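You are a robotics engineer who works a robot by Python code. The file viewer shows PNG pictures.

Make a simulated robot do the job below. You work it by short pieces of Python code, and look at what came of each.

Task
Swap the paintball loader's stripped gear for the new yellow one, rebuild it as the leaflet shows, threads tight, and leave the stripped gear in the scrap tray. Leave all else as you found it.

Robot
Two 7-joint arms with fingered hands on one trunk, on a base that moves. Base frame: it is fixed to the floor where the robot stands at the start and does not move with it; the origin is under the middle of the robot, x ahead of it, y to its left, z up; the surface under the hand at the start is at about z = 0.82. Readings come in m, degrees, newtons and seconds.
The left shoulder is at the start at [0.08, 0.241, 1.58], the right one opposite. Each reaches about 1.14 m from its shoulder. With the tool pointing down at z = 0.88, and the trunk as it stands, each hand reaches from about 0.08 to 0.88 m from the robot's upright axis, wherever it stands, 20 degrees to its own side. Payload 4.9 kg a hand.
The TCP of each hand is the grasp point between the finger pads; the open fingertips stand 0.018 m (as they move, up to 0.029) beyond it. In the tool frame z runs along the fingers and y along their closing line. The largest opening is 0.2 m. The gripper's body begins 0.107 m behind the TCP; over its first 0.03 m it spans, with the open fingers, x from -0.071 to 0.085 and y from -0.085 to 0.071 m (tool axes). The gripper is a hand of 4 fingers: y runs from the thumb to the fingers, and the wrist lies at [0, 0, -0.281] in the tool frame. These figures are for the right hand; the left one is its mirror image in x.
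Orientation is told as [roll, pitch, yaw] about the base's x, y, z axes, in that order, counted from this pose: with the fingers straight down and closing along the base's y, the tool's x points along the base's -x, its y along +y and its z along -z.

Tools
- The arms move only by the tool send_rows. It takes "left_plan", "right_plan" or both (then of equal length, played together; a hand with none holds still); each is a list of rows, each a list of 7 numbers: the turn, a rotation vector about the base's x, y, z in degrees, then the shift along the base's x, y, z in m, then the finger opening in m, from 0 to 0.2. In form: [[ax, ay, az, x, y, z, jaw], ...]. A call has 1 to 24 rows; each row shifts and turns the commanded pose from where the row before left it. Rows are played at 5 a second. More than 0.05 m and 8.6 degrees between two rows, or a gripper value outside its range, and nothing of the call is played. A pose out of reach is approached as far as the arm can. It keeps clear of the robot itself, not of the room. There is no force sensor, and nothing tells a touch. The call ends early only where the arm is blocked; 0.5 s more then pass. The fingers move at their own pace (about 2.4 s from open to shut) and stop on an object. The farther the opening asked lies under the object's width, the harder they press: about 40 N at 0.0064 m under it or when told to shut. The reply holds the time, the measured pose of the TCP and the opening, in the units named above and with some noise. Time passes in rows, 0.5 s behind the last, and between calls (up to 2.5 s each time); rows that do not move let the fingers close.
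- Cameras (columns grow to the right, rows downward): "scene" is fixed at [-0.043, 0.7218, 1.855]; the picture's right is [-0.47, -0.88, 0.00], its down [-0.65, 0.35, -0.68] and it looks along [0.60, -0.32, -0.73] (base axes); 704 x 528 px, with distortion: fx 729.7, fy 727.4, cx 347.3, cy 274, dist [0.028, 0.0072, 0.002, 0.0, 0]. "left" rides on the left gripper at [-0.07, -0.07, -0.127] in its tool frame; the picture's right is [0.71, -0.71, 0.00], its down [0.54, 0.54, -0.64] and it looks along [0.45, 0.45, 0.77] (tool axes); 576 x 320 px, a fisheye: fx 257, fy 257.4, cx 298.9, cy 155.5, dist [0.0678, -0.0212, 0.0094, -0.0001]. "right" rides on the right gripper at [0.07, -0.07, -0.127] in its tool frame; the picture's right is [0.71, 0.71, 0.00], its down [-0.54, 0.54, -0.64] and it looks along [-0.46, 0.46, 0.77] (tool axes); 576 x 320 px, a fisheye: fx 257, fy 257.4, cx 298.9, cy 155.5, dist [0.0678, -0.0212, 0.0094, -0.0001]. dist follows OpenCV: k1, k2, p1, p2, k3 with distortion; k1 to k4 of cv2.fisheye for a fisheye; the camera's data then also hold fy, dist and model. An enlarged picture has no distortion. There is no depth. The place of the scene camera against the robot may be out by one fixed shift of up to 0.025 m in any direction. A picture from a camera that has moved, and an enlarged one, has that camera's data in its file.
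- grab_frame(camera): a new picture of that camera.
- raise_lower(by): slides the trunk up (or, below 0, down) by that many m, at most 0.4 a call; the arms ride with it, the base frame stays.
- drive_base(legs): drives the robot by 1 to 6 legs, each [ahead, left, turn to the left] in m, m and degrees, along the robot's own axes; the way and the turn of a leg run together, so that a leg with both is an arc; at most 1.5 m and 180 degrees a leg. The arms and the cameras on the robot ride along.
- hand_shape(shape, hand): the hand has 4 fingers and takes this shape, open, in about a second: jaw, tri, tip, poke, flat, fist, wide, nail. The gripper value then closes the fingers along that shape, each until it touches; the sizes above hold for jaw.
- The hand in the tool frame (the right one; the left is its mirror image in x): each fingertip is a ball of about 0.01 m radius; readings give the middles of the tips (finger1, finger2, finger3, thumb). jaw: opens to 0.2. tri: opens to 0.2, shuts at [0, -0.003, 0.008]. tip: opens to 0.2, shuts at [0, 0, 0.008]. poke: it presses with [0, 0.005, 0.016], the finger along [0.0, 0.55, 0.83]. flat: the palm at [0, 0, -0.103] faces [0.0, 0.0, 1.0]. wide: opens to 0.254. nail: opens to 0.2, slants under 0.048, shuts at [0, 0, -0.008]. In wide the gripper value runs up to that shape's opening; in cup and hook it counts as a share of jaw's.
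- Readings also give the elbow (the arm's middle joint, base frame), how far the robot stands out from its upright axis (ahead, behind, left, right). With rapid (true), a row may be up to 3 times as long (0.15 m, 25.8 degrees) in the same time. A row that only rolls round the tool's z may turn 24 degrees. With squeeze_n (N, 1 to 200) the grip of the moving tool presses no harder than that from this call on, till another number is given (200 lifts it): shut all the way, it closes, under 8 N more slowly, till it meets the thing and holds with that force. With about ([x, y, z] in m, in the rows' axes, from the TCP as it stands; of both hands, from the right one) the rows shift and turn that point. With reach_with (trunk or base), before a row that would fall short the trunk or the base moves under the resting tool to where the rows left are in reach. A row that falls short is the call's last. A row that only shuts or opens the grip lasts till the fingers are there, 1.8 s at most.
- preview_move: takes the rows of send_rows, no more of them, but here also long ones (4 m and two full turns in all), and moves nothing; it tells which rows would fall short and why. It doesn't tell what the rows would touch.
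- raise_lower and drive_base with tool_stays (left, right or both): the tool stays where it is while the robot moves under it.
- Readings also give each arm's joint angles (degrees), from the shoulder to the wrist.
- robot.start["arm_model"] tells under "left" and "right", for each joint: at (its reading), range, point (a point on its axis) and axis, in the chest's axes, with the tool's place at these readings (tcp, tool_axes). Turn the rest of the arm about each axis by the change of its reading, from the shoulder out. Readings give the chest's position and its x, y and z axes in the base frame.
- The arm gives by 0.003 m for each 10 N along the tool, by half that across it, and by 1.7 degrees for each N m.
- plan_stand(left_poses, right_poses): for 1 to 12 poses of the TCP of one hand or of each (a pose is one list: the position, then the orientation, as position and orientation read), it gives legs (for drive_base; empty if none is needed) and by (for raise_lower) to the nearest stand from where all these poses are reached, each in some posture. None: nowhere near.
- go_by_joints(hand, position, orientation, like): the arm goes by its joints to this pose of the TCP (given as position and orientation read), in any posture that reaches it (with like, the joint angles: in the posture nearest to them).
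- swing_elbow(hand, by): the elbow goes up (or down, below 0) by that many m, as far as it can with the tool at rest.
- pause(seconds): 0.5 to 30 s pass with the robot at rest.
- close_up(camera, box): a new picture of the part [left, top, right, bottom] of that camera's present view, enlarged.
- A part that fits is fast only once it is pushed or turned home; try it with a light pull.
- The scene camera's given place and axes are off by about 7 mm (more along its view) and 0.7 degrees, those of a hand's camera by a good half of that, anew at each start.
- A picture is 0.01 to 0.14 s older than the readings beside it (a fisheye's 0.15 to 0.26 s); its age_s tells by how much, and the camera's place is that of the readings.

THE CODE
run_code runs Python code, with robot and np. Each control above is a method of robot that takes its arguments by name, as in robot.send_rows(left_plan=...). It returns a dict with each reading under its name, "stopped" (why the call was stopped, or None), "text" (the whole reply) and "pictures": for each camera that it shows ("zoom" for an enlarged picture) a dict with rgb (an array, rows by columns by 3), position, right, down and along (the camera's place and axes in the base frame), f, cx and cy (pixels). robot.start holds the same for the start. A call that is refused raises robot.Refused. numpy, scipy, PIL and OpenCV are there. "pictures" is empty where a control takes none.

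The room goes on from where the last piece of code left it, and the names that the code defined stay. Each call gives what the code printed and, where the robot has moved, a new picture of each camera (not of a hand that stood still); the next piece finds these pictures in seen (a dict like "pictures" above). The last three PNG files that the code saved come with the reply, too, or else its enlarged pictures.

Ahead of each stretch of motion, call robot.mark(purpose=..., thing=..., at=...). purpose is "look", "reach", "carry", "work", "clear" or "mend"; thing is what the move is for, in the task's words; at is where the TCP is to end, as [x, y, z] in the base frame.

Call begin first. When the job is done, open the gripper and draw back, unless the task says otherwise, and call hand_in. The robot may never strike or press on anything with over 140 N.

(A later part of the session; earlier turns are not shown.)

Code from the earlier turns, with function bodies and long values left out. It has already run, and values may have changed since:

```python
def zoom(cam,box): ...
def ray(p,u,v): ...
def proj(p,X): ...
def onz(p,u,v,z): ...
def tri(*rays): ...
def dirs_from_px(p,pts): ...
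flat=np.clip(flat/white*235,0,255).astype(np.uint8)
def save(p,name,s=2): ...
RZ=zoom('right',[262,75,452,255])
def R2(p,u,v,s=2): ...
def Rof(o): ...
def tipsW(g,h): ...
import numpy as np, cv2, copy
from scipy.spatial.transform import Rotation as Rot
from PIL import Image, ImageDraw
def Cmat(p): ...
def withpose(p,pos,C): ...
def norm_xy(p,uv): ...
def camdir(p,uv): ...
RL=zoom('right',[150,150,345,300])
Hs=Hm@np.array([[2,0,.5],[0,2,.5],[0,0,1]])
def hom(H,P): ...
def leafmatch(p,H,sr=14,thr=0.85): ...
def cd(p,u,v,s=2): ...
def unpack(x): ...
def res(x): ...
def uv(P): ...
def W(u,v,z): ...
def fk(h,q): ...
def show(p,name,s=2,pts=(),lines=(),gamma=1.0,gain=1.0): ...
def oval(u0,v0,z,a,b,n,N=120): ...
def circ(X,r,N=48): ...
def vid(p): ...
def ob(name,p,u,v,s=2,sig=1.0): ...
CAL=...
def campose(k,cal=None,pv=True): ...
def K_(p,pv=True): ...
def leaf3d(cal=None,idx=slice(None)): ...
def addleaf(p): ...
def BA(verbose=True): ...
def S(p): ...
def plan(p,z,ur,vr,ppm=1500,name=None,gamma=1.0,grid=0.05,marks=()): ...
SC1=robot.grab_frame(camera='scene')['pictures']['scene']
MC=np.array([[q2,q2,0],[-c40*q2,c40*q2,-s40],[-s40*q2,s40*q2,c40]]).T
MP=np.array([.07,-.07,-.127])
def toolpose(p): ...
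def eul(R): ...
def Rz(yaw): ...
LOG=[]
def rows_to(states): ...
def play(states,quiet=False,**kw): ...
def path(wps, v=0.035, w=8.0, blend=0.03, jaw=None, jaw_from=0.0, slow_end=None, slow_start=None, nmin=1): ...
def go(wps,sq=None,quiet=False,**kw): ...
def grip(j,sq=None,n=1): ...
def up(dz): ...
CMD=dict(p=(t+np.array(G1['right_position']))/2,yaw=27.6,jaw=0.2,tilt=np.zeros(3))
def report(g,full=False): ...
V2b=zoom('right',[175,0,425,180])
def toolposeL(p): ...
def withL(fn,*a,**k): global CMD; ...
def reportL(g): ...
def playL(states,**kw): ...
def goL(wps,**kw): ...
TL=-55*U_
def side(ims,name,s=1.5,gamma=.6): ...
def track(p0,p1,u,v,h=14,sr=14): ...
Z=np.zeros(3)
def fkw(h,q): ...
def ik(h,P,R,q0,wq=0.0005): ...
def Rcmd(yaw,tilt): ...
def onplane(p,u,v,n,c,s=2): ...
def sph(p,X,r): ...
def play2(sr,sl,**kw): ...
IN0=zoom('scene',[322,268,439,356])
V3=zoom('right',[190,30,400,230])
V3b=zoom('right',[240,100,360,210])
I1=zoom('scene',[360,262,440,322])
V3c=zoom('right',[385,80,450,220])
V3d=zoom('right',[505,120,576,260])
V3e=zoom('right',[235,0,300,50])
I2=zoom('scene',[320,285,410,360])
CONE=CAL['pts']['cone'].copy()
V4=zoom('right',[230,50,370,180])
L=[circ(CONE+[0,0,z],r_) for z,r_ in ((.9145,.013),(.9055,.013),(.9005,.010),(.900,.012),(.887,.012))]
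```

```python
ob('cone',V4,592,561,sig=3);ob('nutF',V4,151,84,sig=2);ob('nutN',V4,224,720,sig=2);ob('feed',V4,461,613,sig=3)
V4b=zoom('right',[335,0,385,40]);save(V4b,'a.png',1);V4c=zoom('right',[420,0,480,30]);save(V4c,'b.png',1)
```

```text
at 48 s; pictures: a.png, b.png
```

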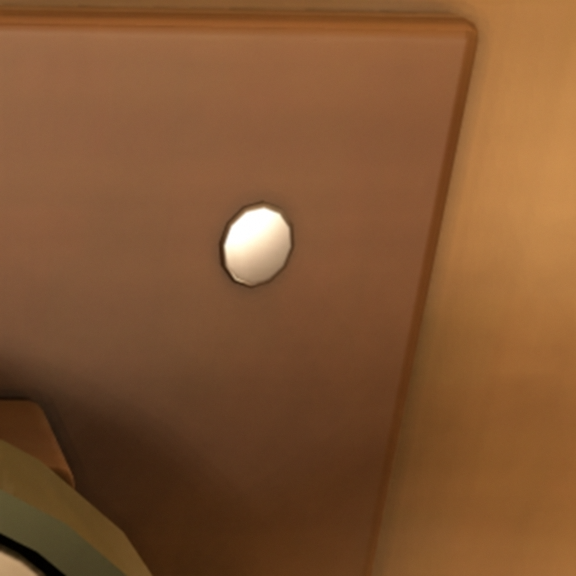

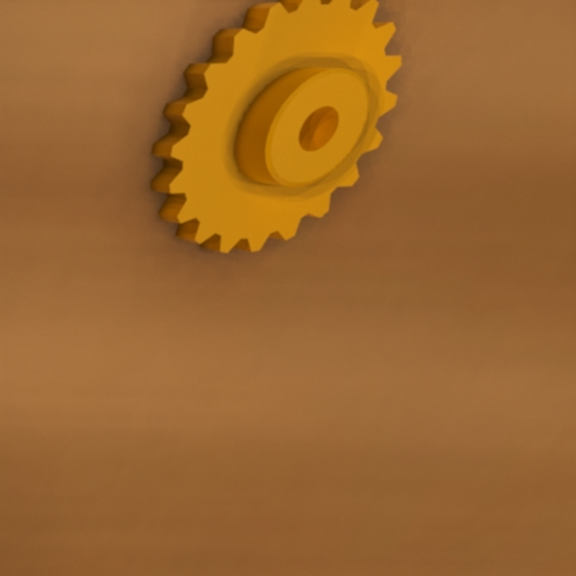

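```python
ob('gear',V4c,319,129,1,sig=2);ob('screw_fr',V4b,257,244,1,sig=2);ob('screw_fr',RZ,159,528,sig=1.5);ob('screw_fr',RL,857,169,sig=1.5)
BA()
def truetool(p):
    pos,C=campose(vid(p));m=CAL['mount'];C0=C@Rot.from_rotvec(m[3:]).as_matrix().T;p0=pos-C0@m[:3];R=C0@MC.T;return p0-R@MP,R
for p,c in ((V2b,[0.6472,0.2721,0.985]),(V3,W(0.69,0.10,0.985)),(V4,CMD['p'])):
    t,R=truetool(p);print(np.round(uv(t-np.array(c))*1000,1),eul(R))
rd=np.array([np.array(l[1]['right_position'])-l[0]['p'] for l in LOG]);print(np.median(rd,0)*1000)
t,R=truetool(V4)
show(K_(V4),'a.png',gamma=.7,lines=[sph(K_(V4),t+R@np.array(x),.01) for x in ([.0375,0,.008],[0,.0375,.008],[-.0375,0,.008],[0,-.0375,.008])])
```

```text
rms 0.5944996018911353 scene [-0.0115 -0.0096 -0.0091 -0.0012 -0.0057 -0.0028] mount [-0.0004  0.002   0.0022 -0.0033 -0.0031 -0.0025] +- [0.0005 0.0011 0.0014 0.0011 0.0017 0.0019]
  view [ 0.516 -0.001  1.164] [-0.5 -0.4 -0.5] [ 0.05  0.05 -0.1 ]
  view [0.549 0.301 1.164] [0.2 0.1 0.2] [-0.08 -0.02 -0.12]
  view [0.554 0.239 1.114] [ 0.3  0.1 -0.8] [ 0.02  0.01 -0.07]
  view [0.582 0.42  1.113] [0.2 0.1 0.6] [-0.09 -0.02  0.08]
  view [0.759 0.261 1.091] [-0.4  0.   0.4] [0.06 0.   0.36]
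   F [0.5877 0.2773 0.8998] uv [0.6468 0.063 ] sd mm [0.5 0.5 1.8] [0.5, 1.1, 0.6]
   c_fl [0.6766 0.4149 0.8235] uv [0.7768 0.1625] sd mm [1.  0.7 2.2] [0.2, 0.2]
   c_nl [0.5376 0.365  0.8227] uv [0.6292 0.1624] sd mm [0.5 0.7 1.9] [0.5, 0.4, 0.6, 0.3]
   c_nr [0.6211 0.1331 0.8236] uv [ 0.6296 -0.084 ] sd mm [0.6 0.6 2. ] [0.9, 2.1, 1.3]
   cone [0.6652 0.2265 0.924 ] uv [ 0.7026 -0.011 ] sd mm [0.4 0.5 1.7] [0.9, 0.6, 1.0]
   deckF [0.6884 0.3142 0.8843] uv [0.7541 0.0638] sd mm [1.3 1.  2.6] [0.2, 0.2]
   deckN [0.5923 0.2808 0.8858] uv [0.6523 0.0647] sd mm [0.4 0.6 1.8] [0.3, 0.2]
   feed [0.6321 0.2306 0.8858] uv [0.6728 0.004 ] sd mm [0.4 0.4 1.7] [0.6, 0.4, 0.3]
   gear [0.7993 0.1169 0.8333] uv [ 0.7919 -0.1593] sd mm [0.7 0.6 1.8] [0.7, 0.4, 0.4, 1.7, 1.9]
   nutF [0.6851 0.2777 0.9006] uv [0.7387 0.0305] sd mm [0.4 0.4 1.7] [0.9, 0.8, 0.8]
   nutN [0.6176 0.254  0.9008] uv [0.667  0.0309] sd mm [0.4 0.4 1.7] [0.2, 0.5, 1.2]
   rampF [0.6476 0.3562 0.9046] uv [0.7298 0.1171] sd mm [0.8 0.6 2.2] [0.1, 0.1]
   screw_fr [0.7356 0.1942 0.8269] uv [ 0.758  -0.0651] sd mm [0.5 0.5 1.8] [0.1, 0.3, 0.1]
   screw_nl [0.562  0.3538 0.8264] uv [0.6484 0.1437] sd mm [0.5 0.5 1.8] [0.8, 0.2, 0.9, 0.7, 0.8]
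   trayP [0.6622 0.5398 0.8181] uv [0.8054 0.285 ] sd mm [1.4 1.1 2.6] [0.7, 1.0]
[ 0.5 -0.2  1. ] [ -0.118   -0.0585 -25.2065]
[0.8 0.5 1.6] [   0.0839    0.1439 -115.0599]
[0.5 0.3 2.1] [ -0.1947  -0.2168 155.2267]
[-0.4605 -0.1541 -0.05  ]
at 48 s; pictures: a.png
```

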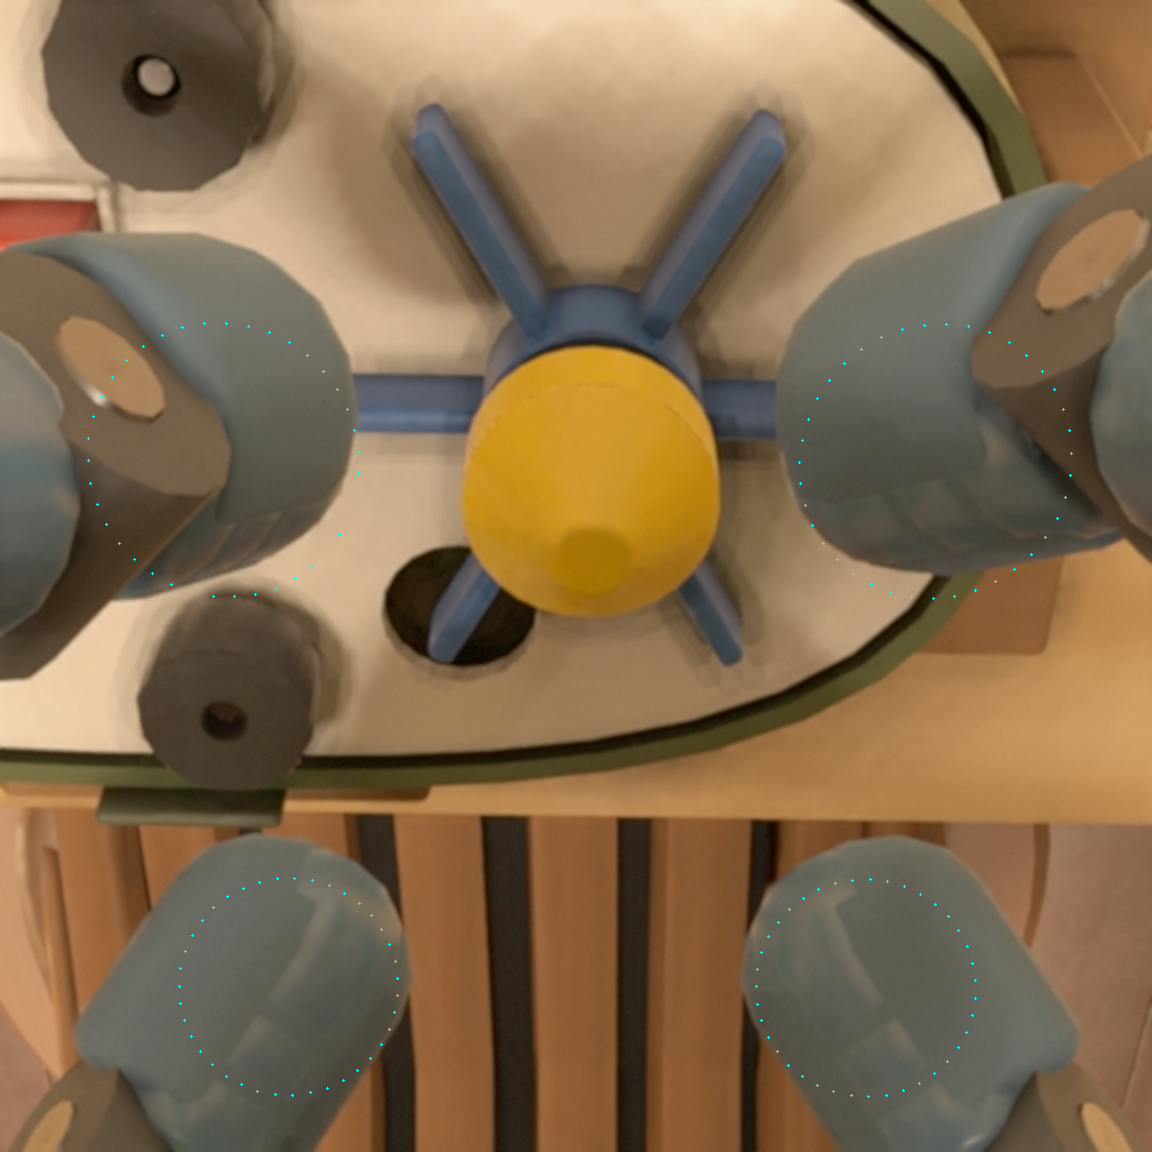

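```python
OFF=W(0.0006,0.0002,0)
CONE=CAL['pts']['cone'].copy();CONE[2]=0;CONE-=OFF
g=go([(CONE+[0,0,0.9215],-205.3)],jaw=0.042,slow_end=0.005)
def look(name='',X=None,hs=45,ss=26,gamma=.7,lines=(),pts=(),s=2):
    X=CMD['p']-[0,0,.008] if X is None else X
    c=proj(S(SC1),X)[0];A=zoom('scene',[int(c[0]-ss*4/3),int(c[1]-ss),int(c[0]+ss*4/3),int(c[1]+ss)]);show(S(A),'s%s.png'%name,s=1.5,gamma=gamma,lines=lines,pts=pts)
    B=zoom('right',[299-hs,135-hs,299+hs,135+hs]);show(K_(B),'h%s.png'%name,s=s,gamma=gamma,lines=lines,pts=pts);return A,B
g=grip(0.01,sq=20)
A,B=look();CN0=(A,B)
```

```text
t 49.2 stop None | cmd [0.6647 0.2261 0.9215] yaw -205.3 | read-cmd [-0.5  0.9  0.6] ori [-0.2, -0.1, 155.1] open 0.0428 | cam-cmd [0.6 1.  1.2] [ -0.18  -0.03 155.05]
   q [-76.5, 29.7, 88.4, 96.8, -29.6, -96.5, 127.2] tips [[0.0303, -0.0002, 0.0078], [0.0, 0.0311, 0.0079], [-0.0312, 0.0002, 0.0077], [0.0001, -0.0313, 0.0079]]
t 50.5 stop None | cmd [0.6647 0.2261 0.9215] yaw -205.3 | read-cmd [-0.5  0.6  0.9] ori [-0.2, -0.1, 155.1] open 0.0251 | cam-cmd [0.8 1.3 2. ] [ -0.09  -0.15 155.12]
   q [-76.5, 29.7, 88.4, 96.8, -29.6, -96.5, 127.2] tips [[0.019, -0.0009, 0.0074], [0.0008, 0.0198, 0.0067], [-0.02, -0.0003, 0.007], [-0.0002, -0.0199, 0.0072]]
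at 50 s; pictures: scene, right, s.png, h.png
```

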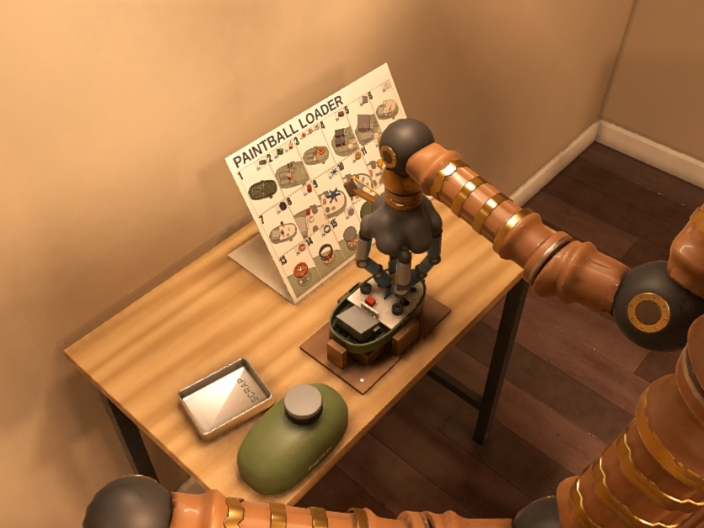

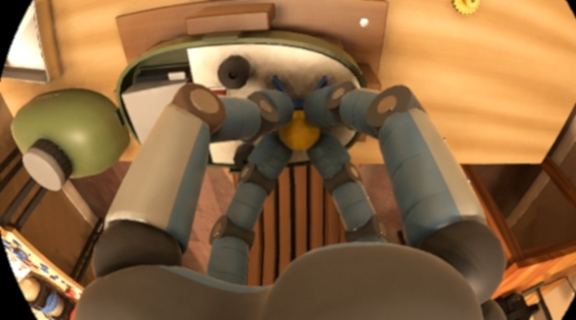

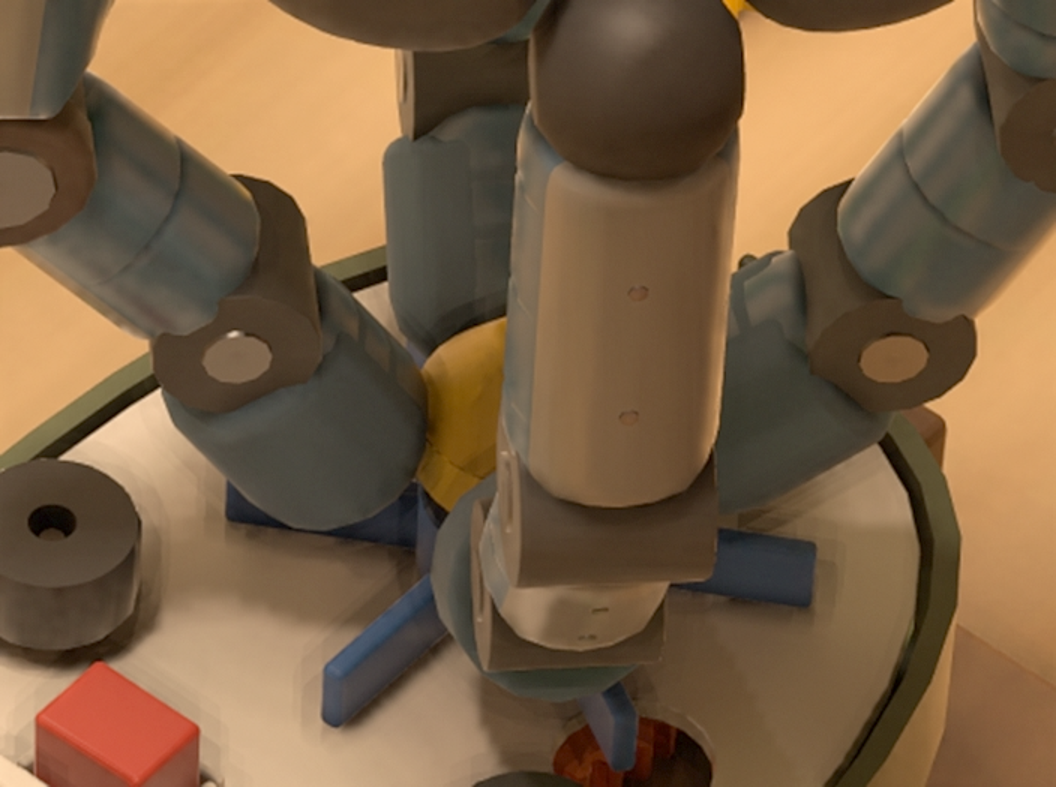

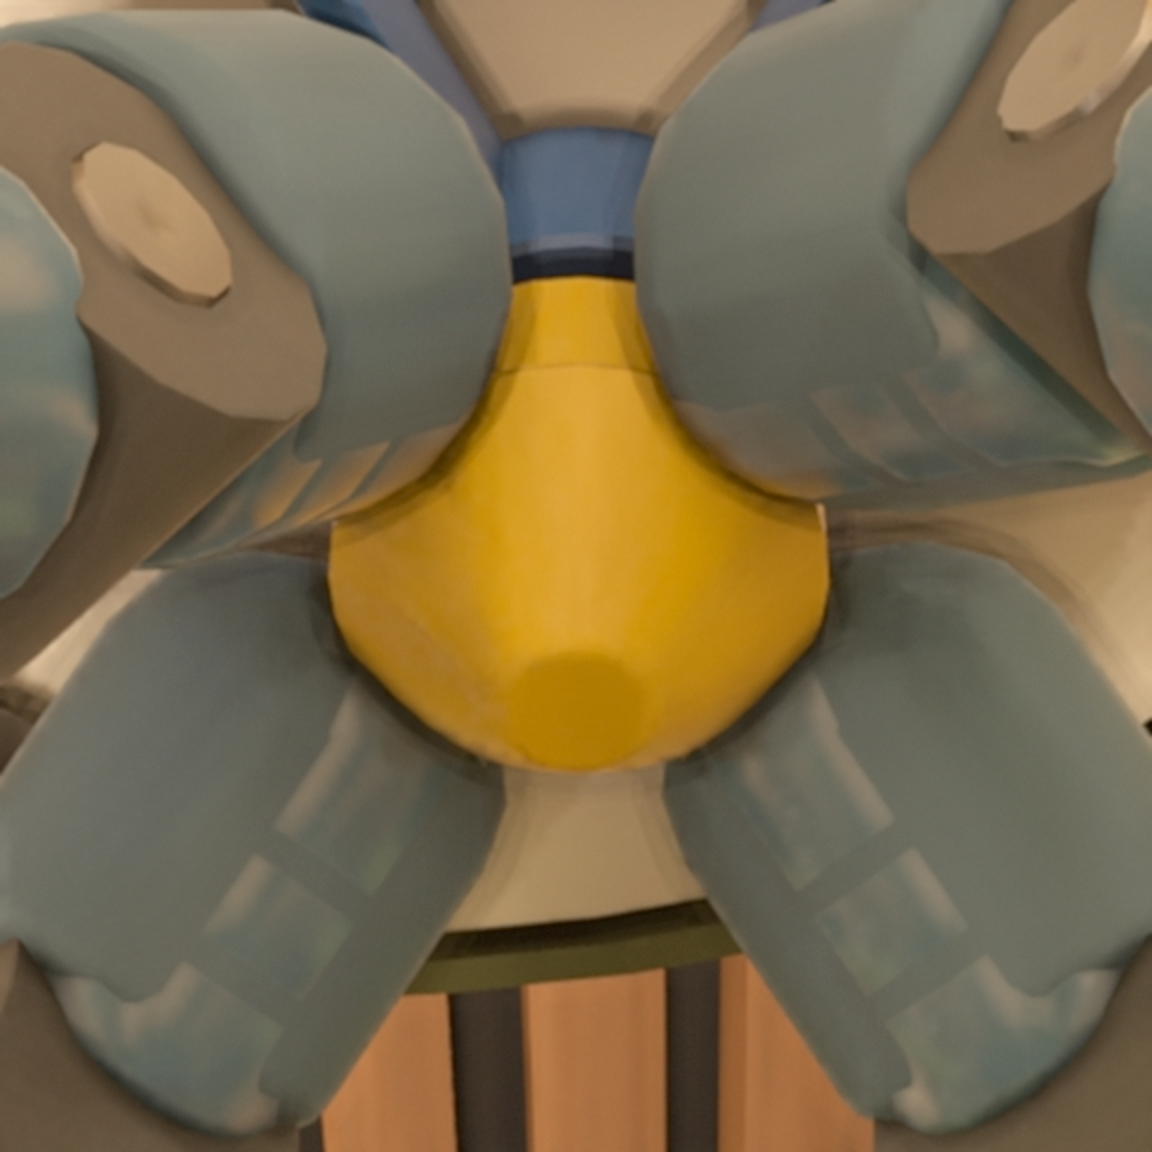

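```python
def tipsC(g):
    R=Rcmd(CMD['yaw'],CMD['tilt']);return CMD['p']+OFF+[0,0,.001]+np.array(g['right_fingertips'])@R.T
T_=tipsC(g);C_=CAL['pts']['cone']*[1,1,0]
show(S(A),'s.png',s=2,gamma=.7,lines=[sph(S(A),t,.01) for t in T_]+[circ(C_+[0,0,z],.013) for z in (.9138,.905)],pts=T_)
show(K_(B),'h.png',gamma=.7,lines=[sph(K_(B),t,.01) for t in T_]+[circ(C_+[0,0,z],.013) for z in (.9138,.905)],pts=T_)
```

```text
at 50 s; pictures: s.png, h.png
```

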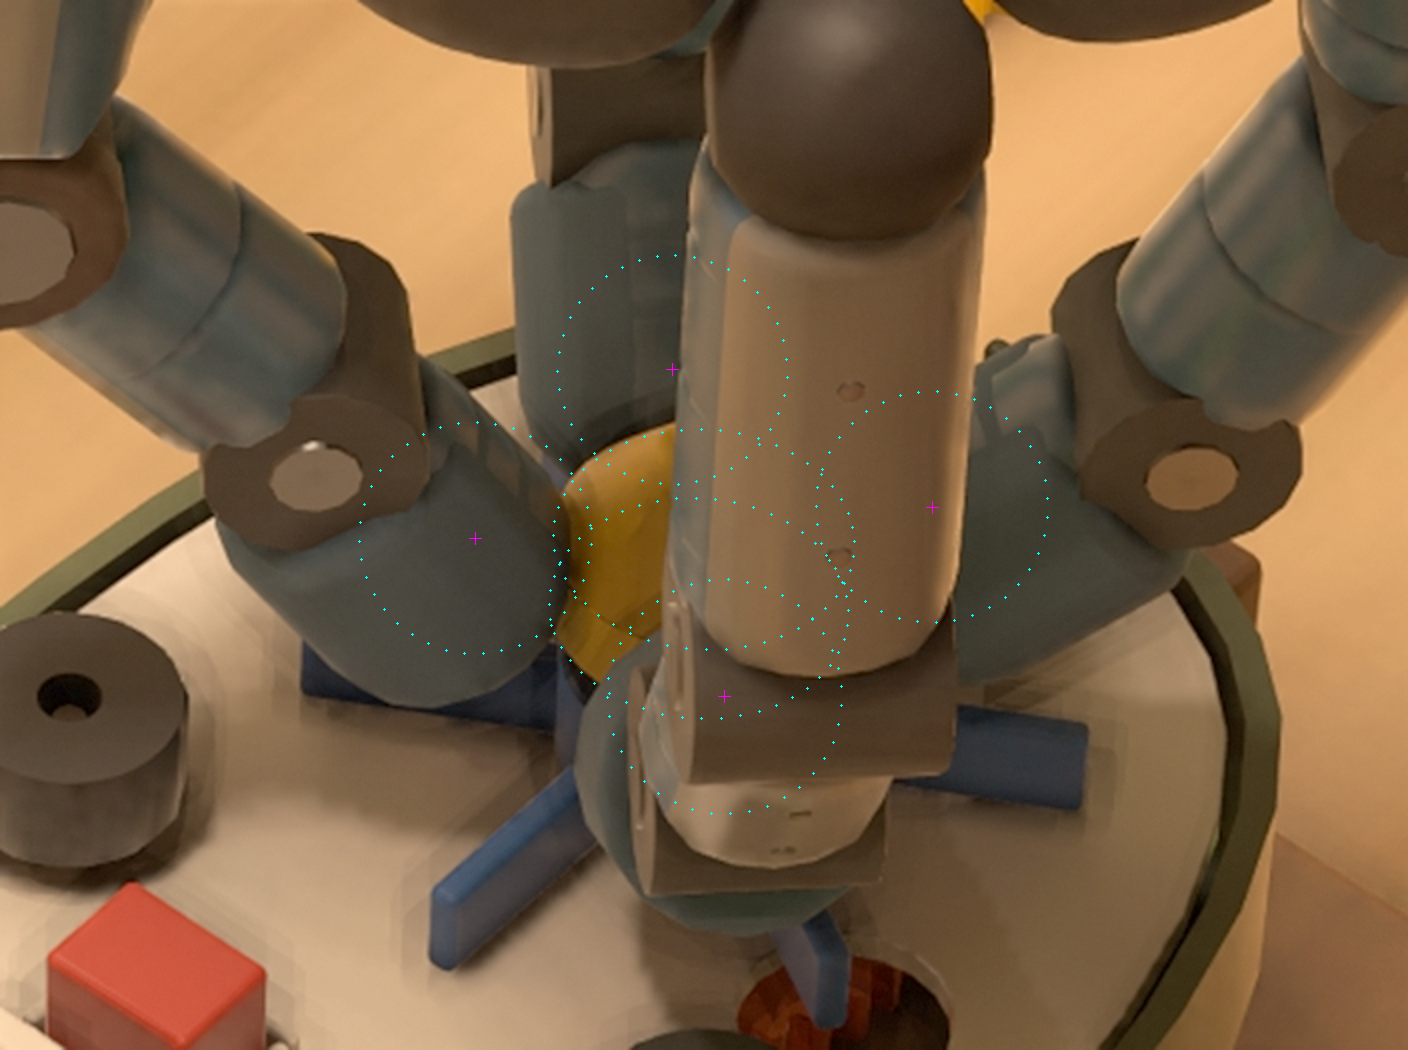

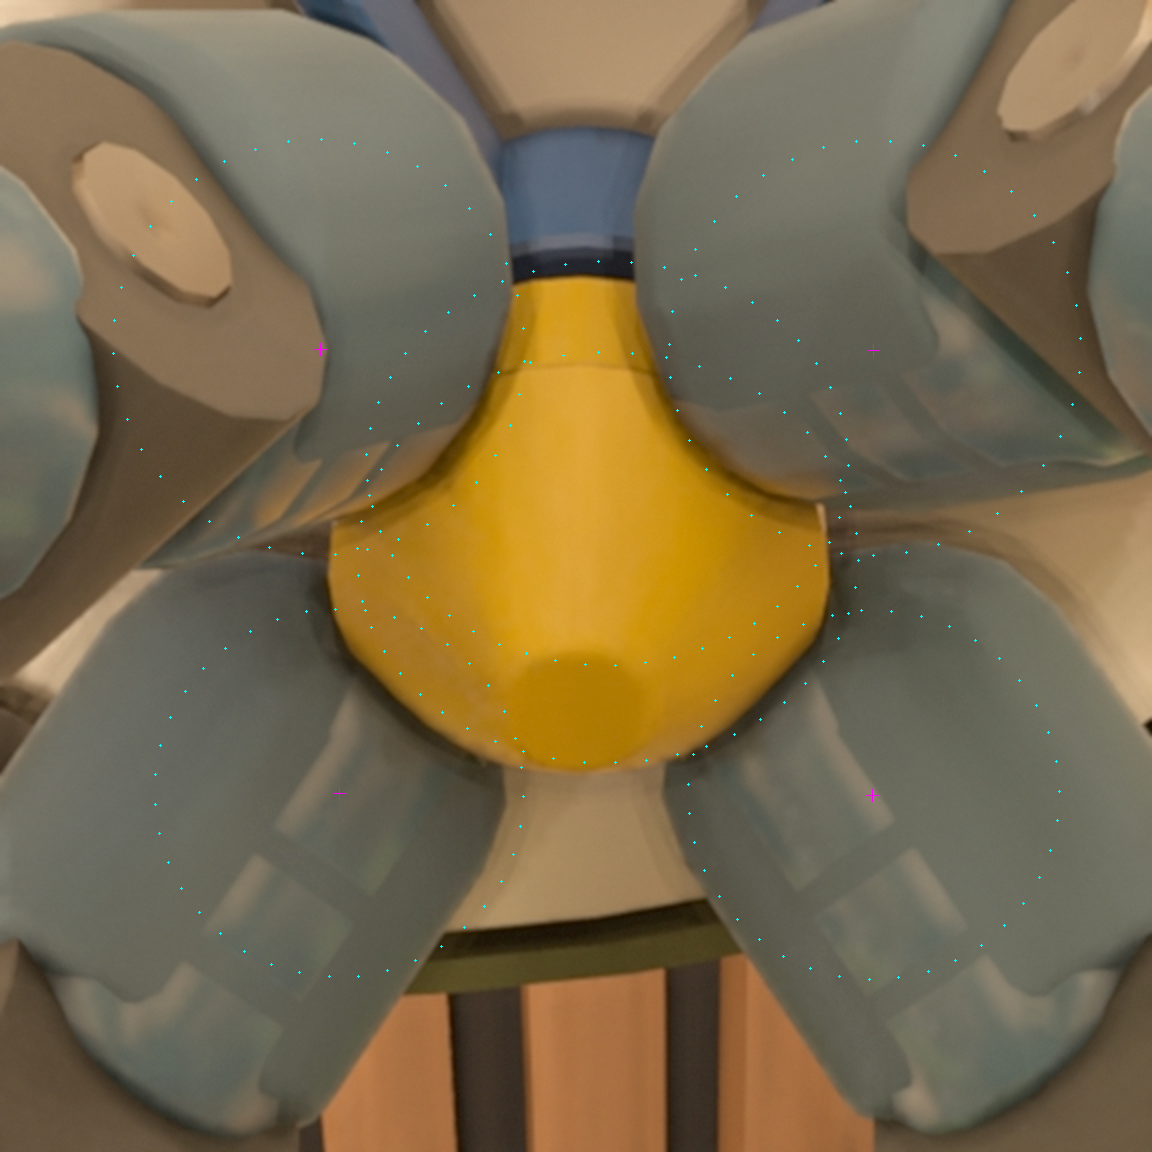

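```python
def turn(dyaw,dz=0.0,step=22,sq=None,quiet=False):
    n=int(np.ceil(abs(dyaw)/step));y0,p0=CMD['yaw'],CMD['p'].copy()
    return play([(p0+[0,0,dz*k/n],y0+dyaw*k/n,CMD['jaw'],Z) for k in range(1,n+1)],quiet=quiet,**({'squeeze_n':sq} if sq else {}))
robot.mark(purpose='work',thing='cone on the paddle shaft',at=list(CMD['p']))
g=turn(90,0.0,step=15,sq=30)
A,B=look()
print(track(CN0[1],B,290,355,(45,35),20),track(CN0[1],B,290,160,(25,30),20))
```

```text
t 52.2 stop None | cmd [0.6647 0.2261 0.9215] yaw -115.3 | read-cmd [-1.4  2.3  0.7] ori [-0.2, 0.1, -115.6] open 0.0252 | cam-cmd [-0.2  2.   0.7] [  -0.21    0.19 -115.82]
   q [-67.8, 15.3, 66.0, 96.7, -13.9, -102.4, 52.9] tips [[0.016, 0.0056, 0.0044], [-0.0065, 0.0164, 0.0061], [-0.0172, -0.0073, 0.0054], [0.0003, -0.0189, 0.0062]]
(array([13.3759, 16.7711], dtype=float32), 0.3628583252429962) (array([-0.3122, 21.9964], dtype=float32), 0.8704151511192322)
at 52 s; pictures: scene, right, s.png, h.png
```

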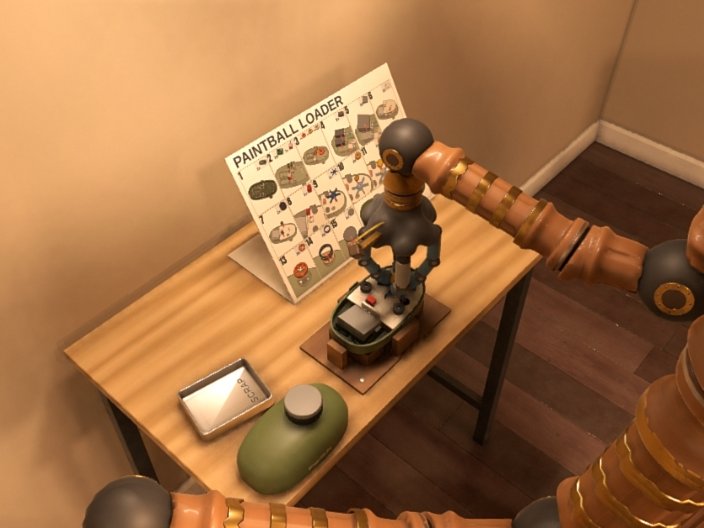

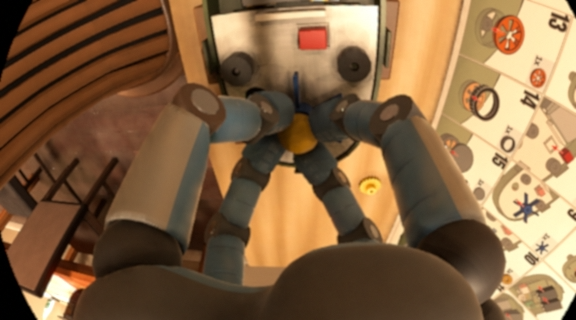

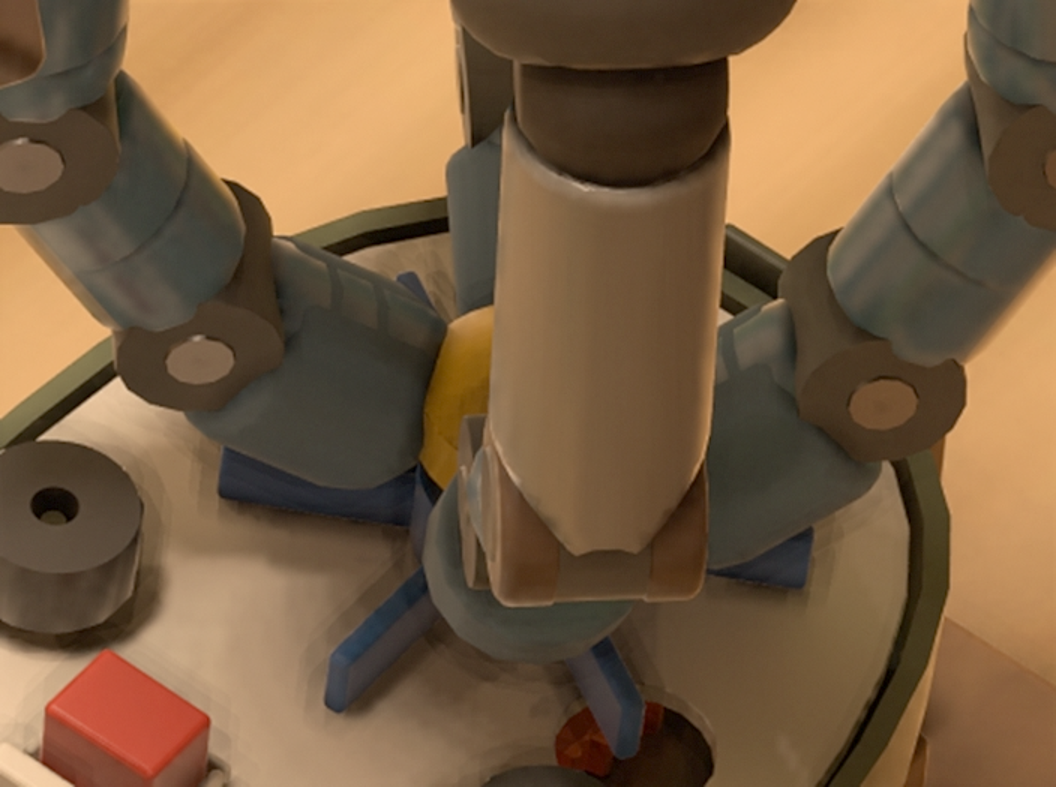

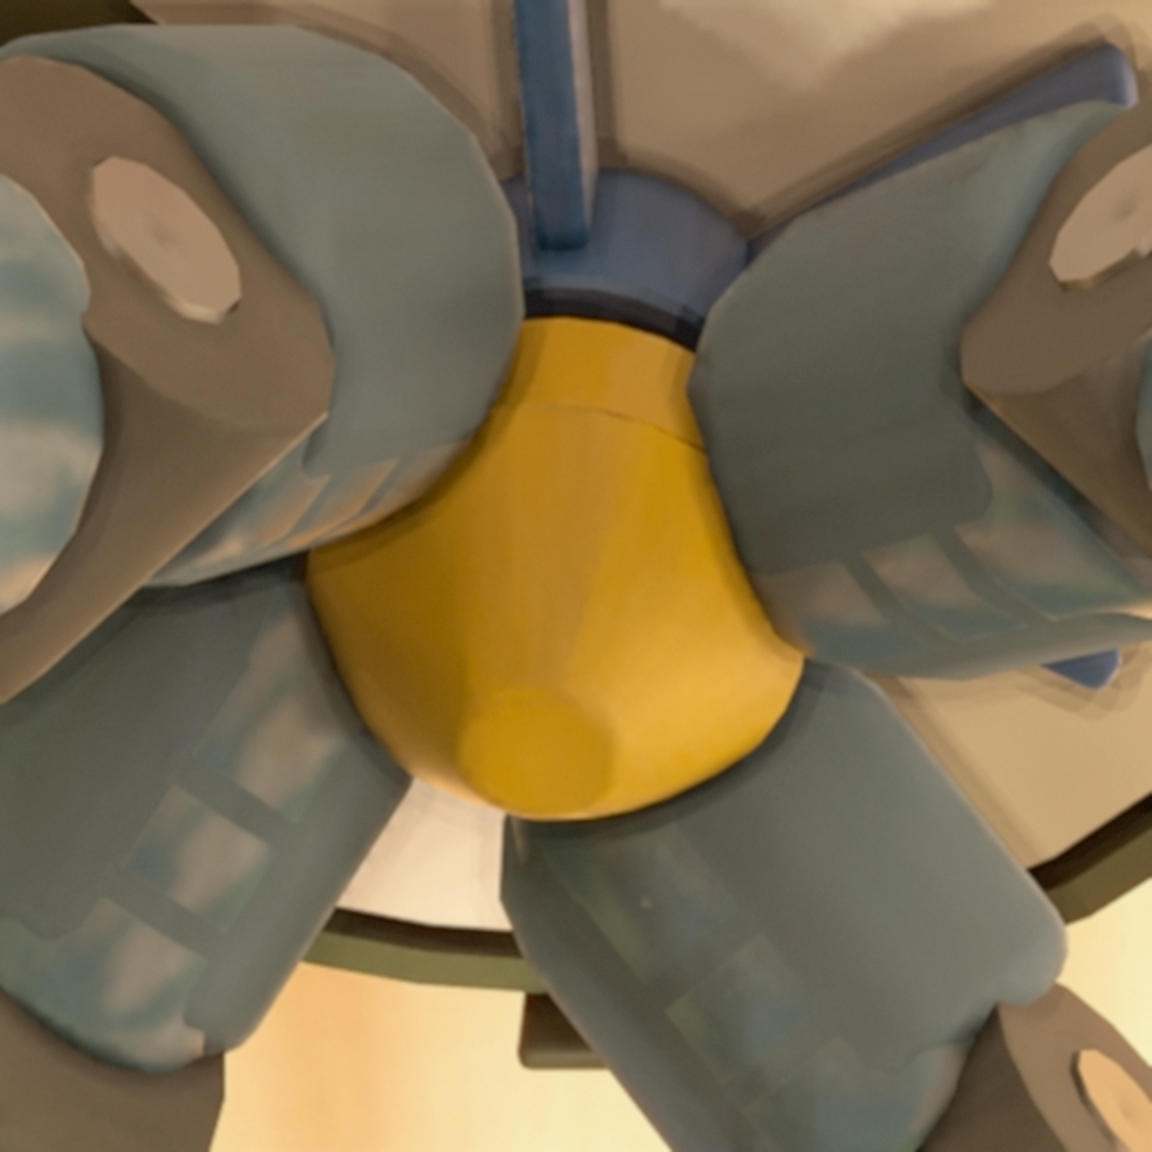

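```python
X=leaf3d();q=K_(robot.grab_frame(camera='right')['pictures']['right'])
def leafpt(x,y):
    xy=hom(Hs,[x,y]);o,C=campose('scene');d=C@np.r_[xy[0],1];n=CAL['plane'];return o+d*(1-o@n)/(d@n)
for nm,(x,y) in dict(p2=(470,300),p1=(220,290),p11=(1130,610),p10=(900,610),p8=(540,660),p7=(238,590)).items(): print(nm,proj(q,leafpt(x,y)),np.linalg.norm(leafpt(x,y)-q['position']))
def lz(x,y,h=9):
    c=proj(S(SC1),leafpt(x,y))[0];return zoom('scene',[int(c[0]-h*4/3),int(c[1]-h),int(c[0]+h*4/3),int(c[1]+h)])
a=np.concatenate([flat[480:720,780:1080],flat[1100:1340,2110:2410],flat[1100:1340,1650:1950]],1)
Image.fromarray(a).resize((1800,480),Image.BICUBIC).save('a.png')
```

```text
p2 [[622.2823 231.1433]] 0.2820443488055983
p1 [[684.7761 168.1597]] 0.2640290435131793
p11 [[457.1984 269.1906]] 0.38172106678810747
p10 [[482.8027 242.6149]] 0.3333816640077544
p8 [[521.9396 168.7383]] 0.27375574868186736
p7 [[590.6097 100.6362]] 0.24656015788626479
at 52 s; pictures: a.png
```

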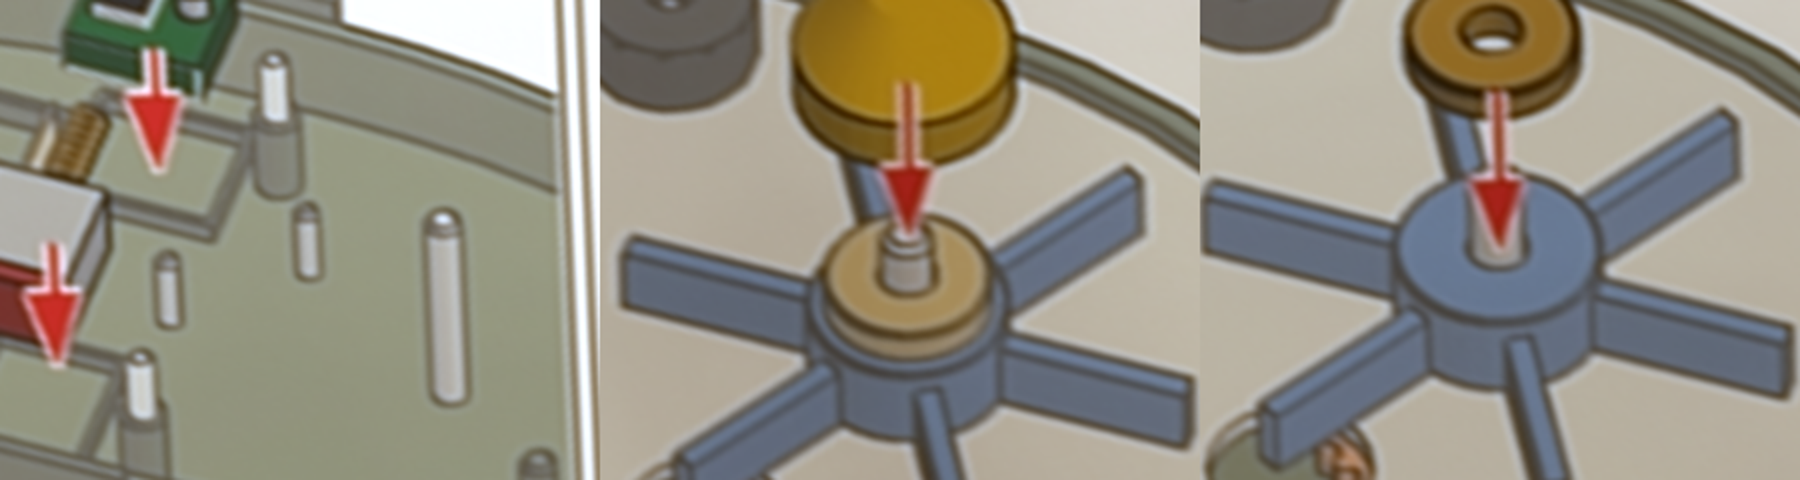

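```python
robot.mark(purpose='mend',thing='cone on the paddle shaft',at=list(CONE+[0,0,.9195]))
g=play([(CMD['p'],-133,CMD['jaw'],Z),(CMD['p'],-133,0.042,Z)],quiet=True)
g=play([(CMD['p'],-150,0.042,Z),(CMD['p'],-168,0.042,Z)],quiet=True)
robot.mark(purpose='reach',thing='lower shell of the paintball loader, to hold it down',at=list(W(0.702,0.152,0.892)))
g=goL([(W(0.66,0.34,0.965),-160,TL*.8),(W(0.701,0.205,0.925),-160.3,TL),(W(0.701,0.167,0.9005),-160.3,TL)],slow_end=0.005,blend=.05)
report(g)
A=zoom('scene',[305,255,445,375]);show(A,'a.png',gamma=.7)
B=zoom('left',[210,50,360,190]);show(B,'b.png',gamma=.6)
```

```text
L t 58.6 stop None cmd uv [0.701  0.167  0.9005] | read-cmd(uv) [ 0.6 -1.1 -1.5] cam-cmd [ 0.6 -1.2 -1. ] rot err [-0.07 -0.02 -0.05]
   q [21.6, 15.2, -24.1, 68.5, 60.5, -91.4, -100.4] tips [[-0.0338, -0.0001, -0.0376], [0.0002, 0.0331, -0.0382], [0.0339, 0.0001, -0.0392], [-0.0001, -0.0004, 0.0076]] elbow [0.2956 0.3403 1.1574]
t 58.6 stop None | cmd [0.6647 0.2261 0.9215] yaw -168.0 | read-cmd [0.1 0.6 1.3] ori [-0.2, -0.1, -167.6] open 0.0426 | cam-cmd [ 0.9 -0.2  2.3] [  -0.12    0.1  -167.67]
   q [-74.7, 21.7, 79.0, 97.0, -21.4, -100.4, 97.7] tips [[0.0308, 0.0005, 0.0083], [-0.0002, 0.0292, 0.0082], [-0.031, -0.0002, 0.0079], [-0.0005, -0.031, 0.0087]]
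at 59 s; pictures: scene, right, left, a.png, b.png
```

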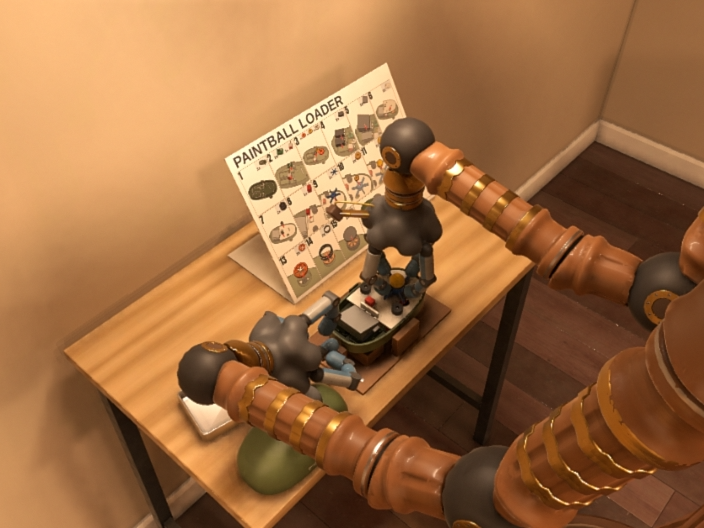

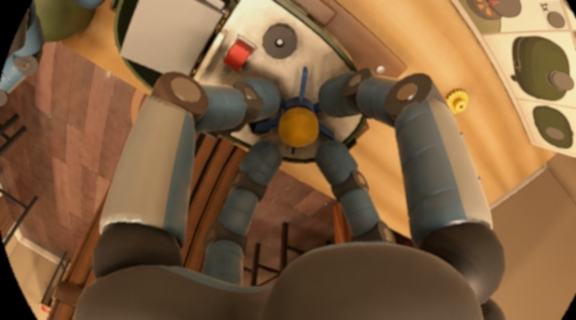

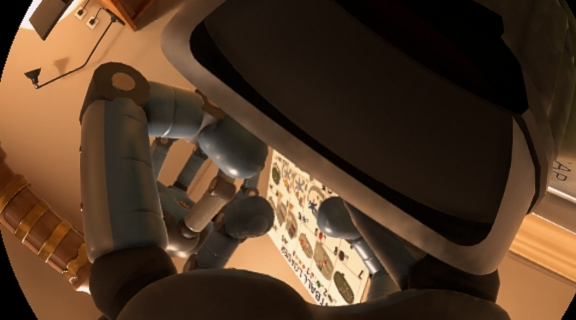

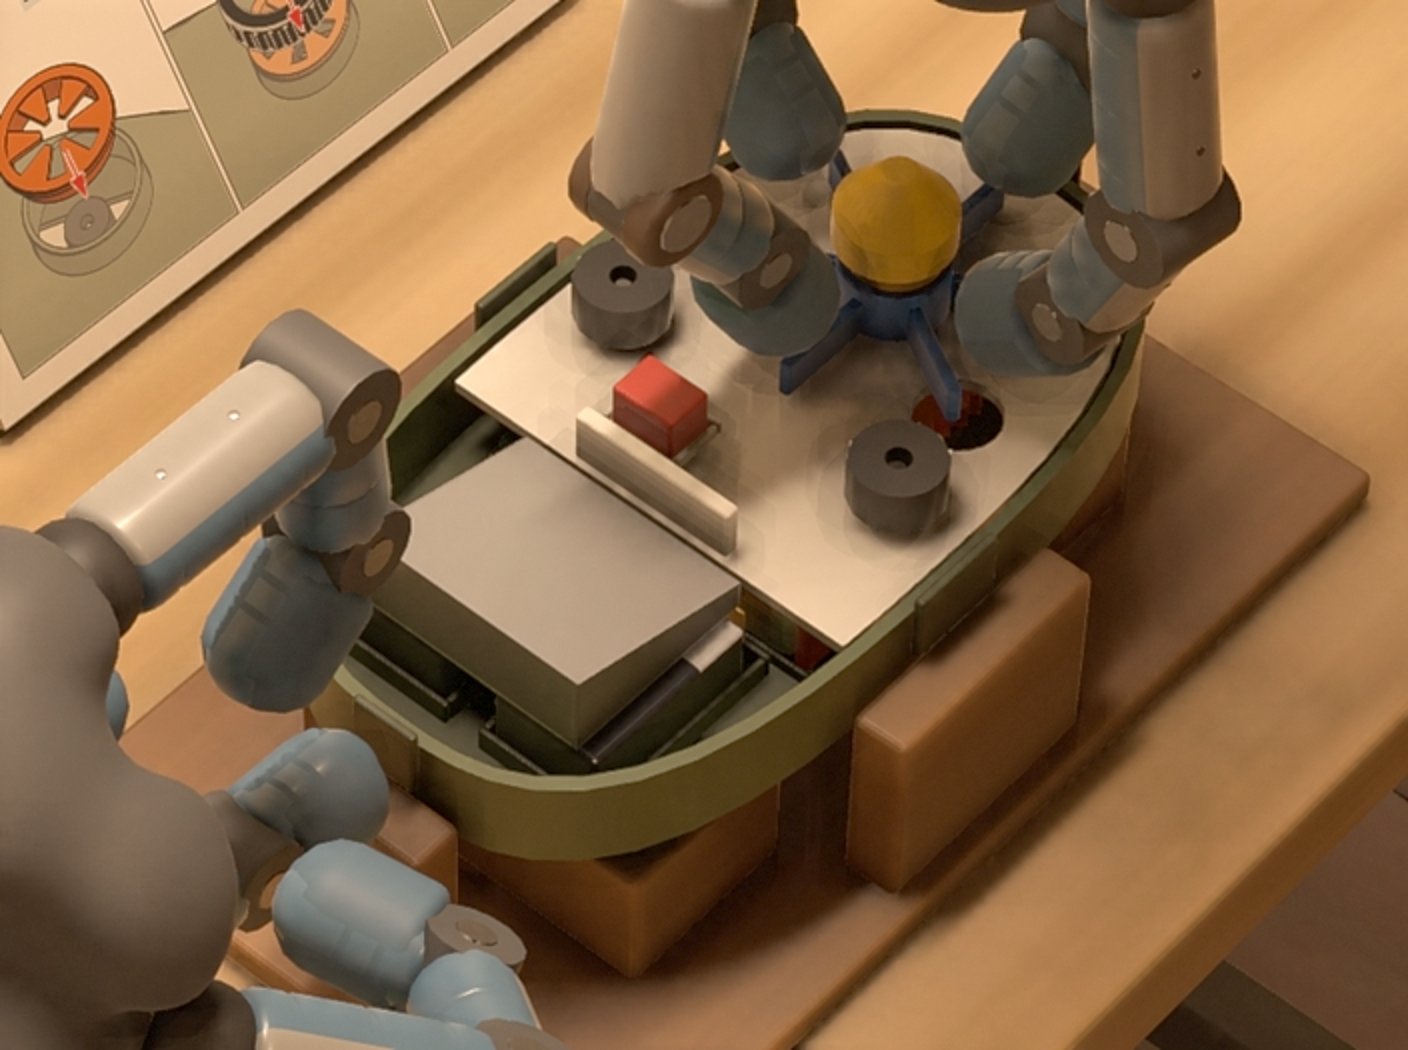

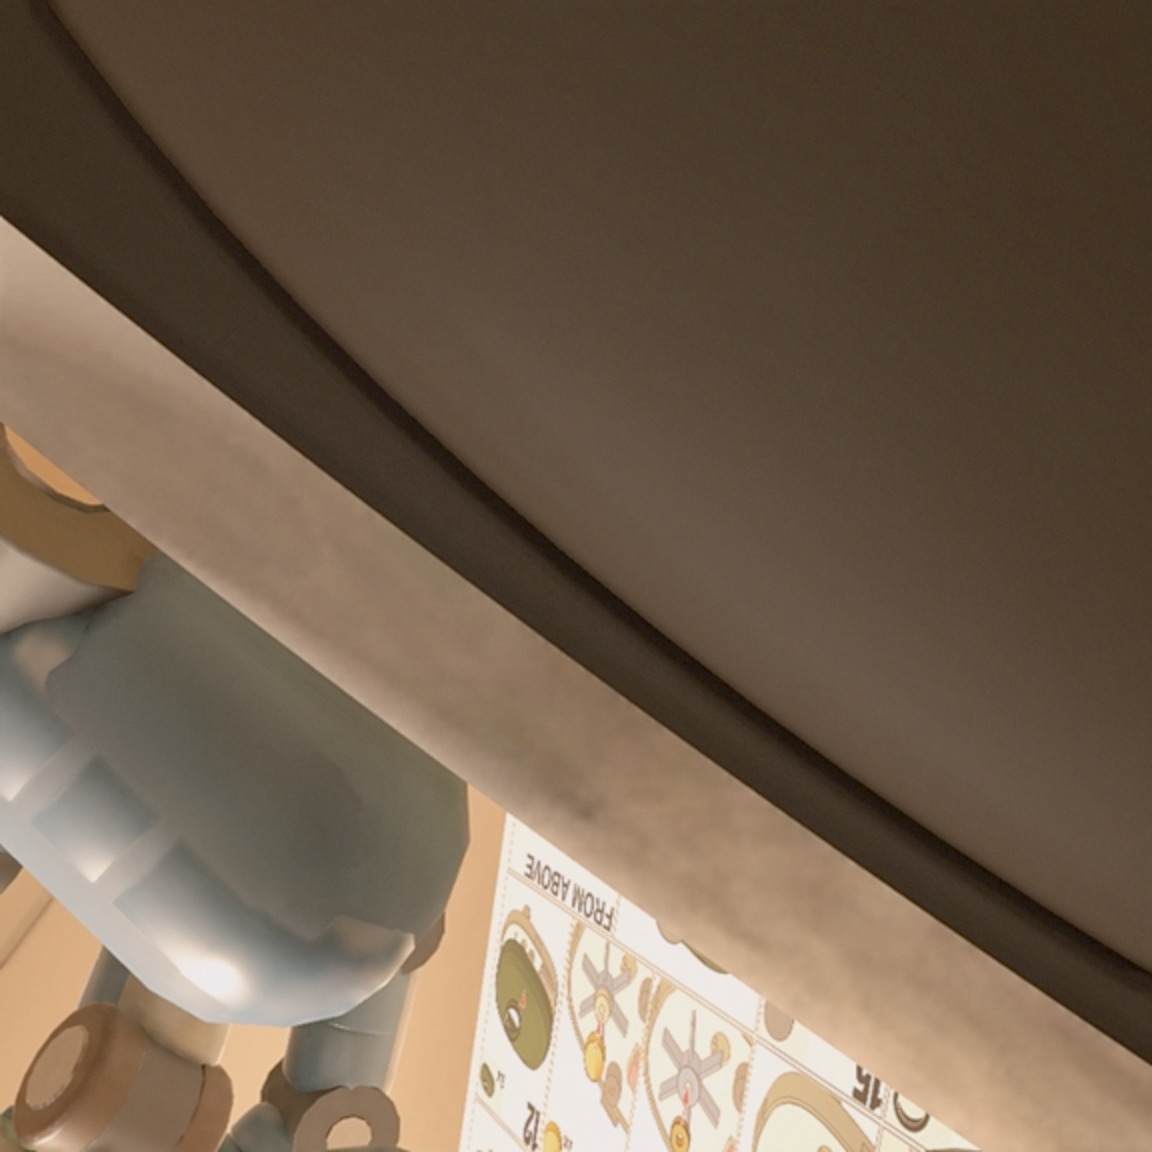

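```python
A=zoom('scene',[215,350,385,505]);show(S(A),'a.png',gamma=.7,lines=[oval(.6527,.3025,.817,.1,.055,2.5),oval(.6527,.3025,.847,.1,.055,2.5),circ(W(.6527,.278,.9065),.028)])
B=zoom('right',[0,0,90,70]);show(K_(B),'b.png',gamma=.6,lines=[oval(.6527,.3025,.817,.1,.055,2.5),circ(W(.6527,.278,.9065),.028)])
print(uv(robot.grab_frame(camera='left')['pictures']['left']['position']))
```

```text
[0.6317 0.3101 0.9148]
at 59 s; pictures: a.png, b.png
```

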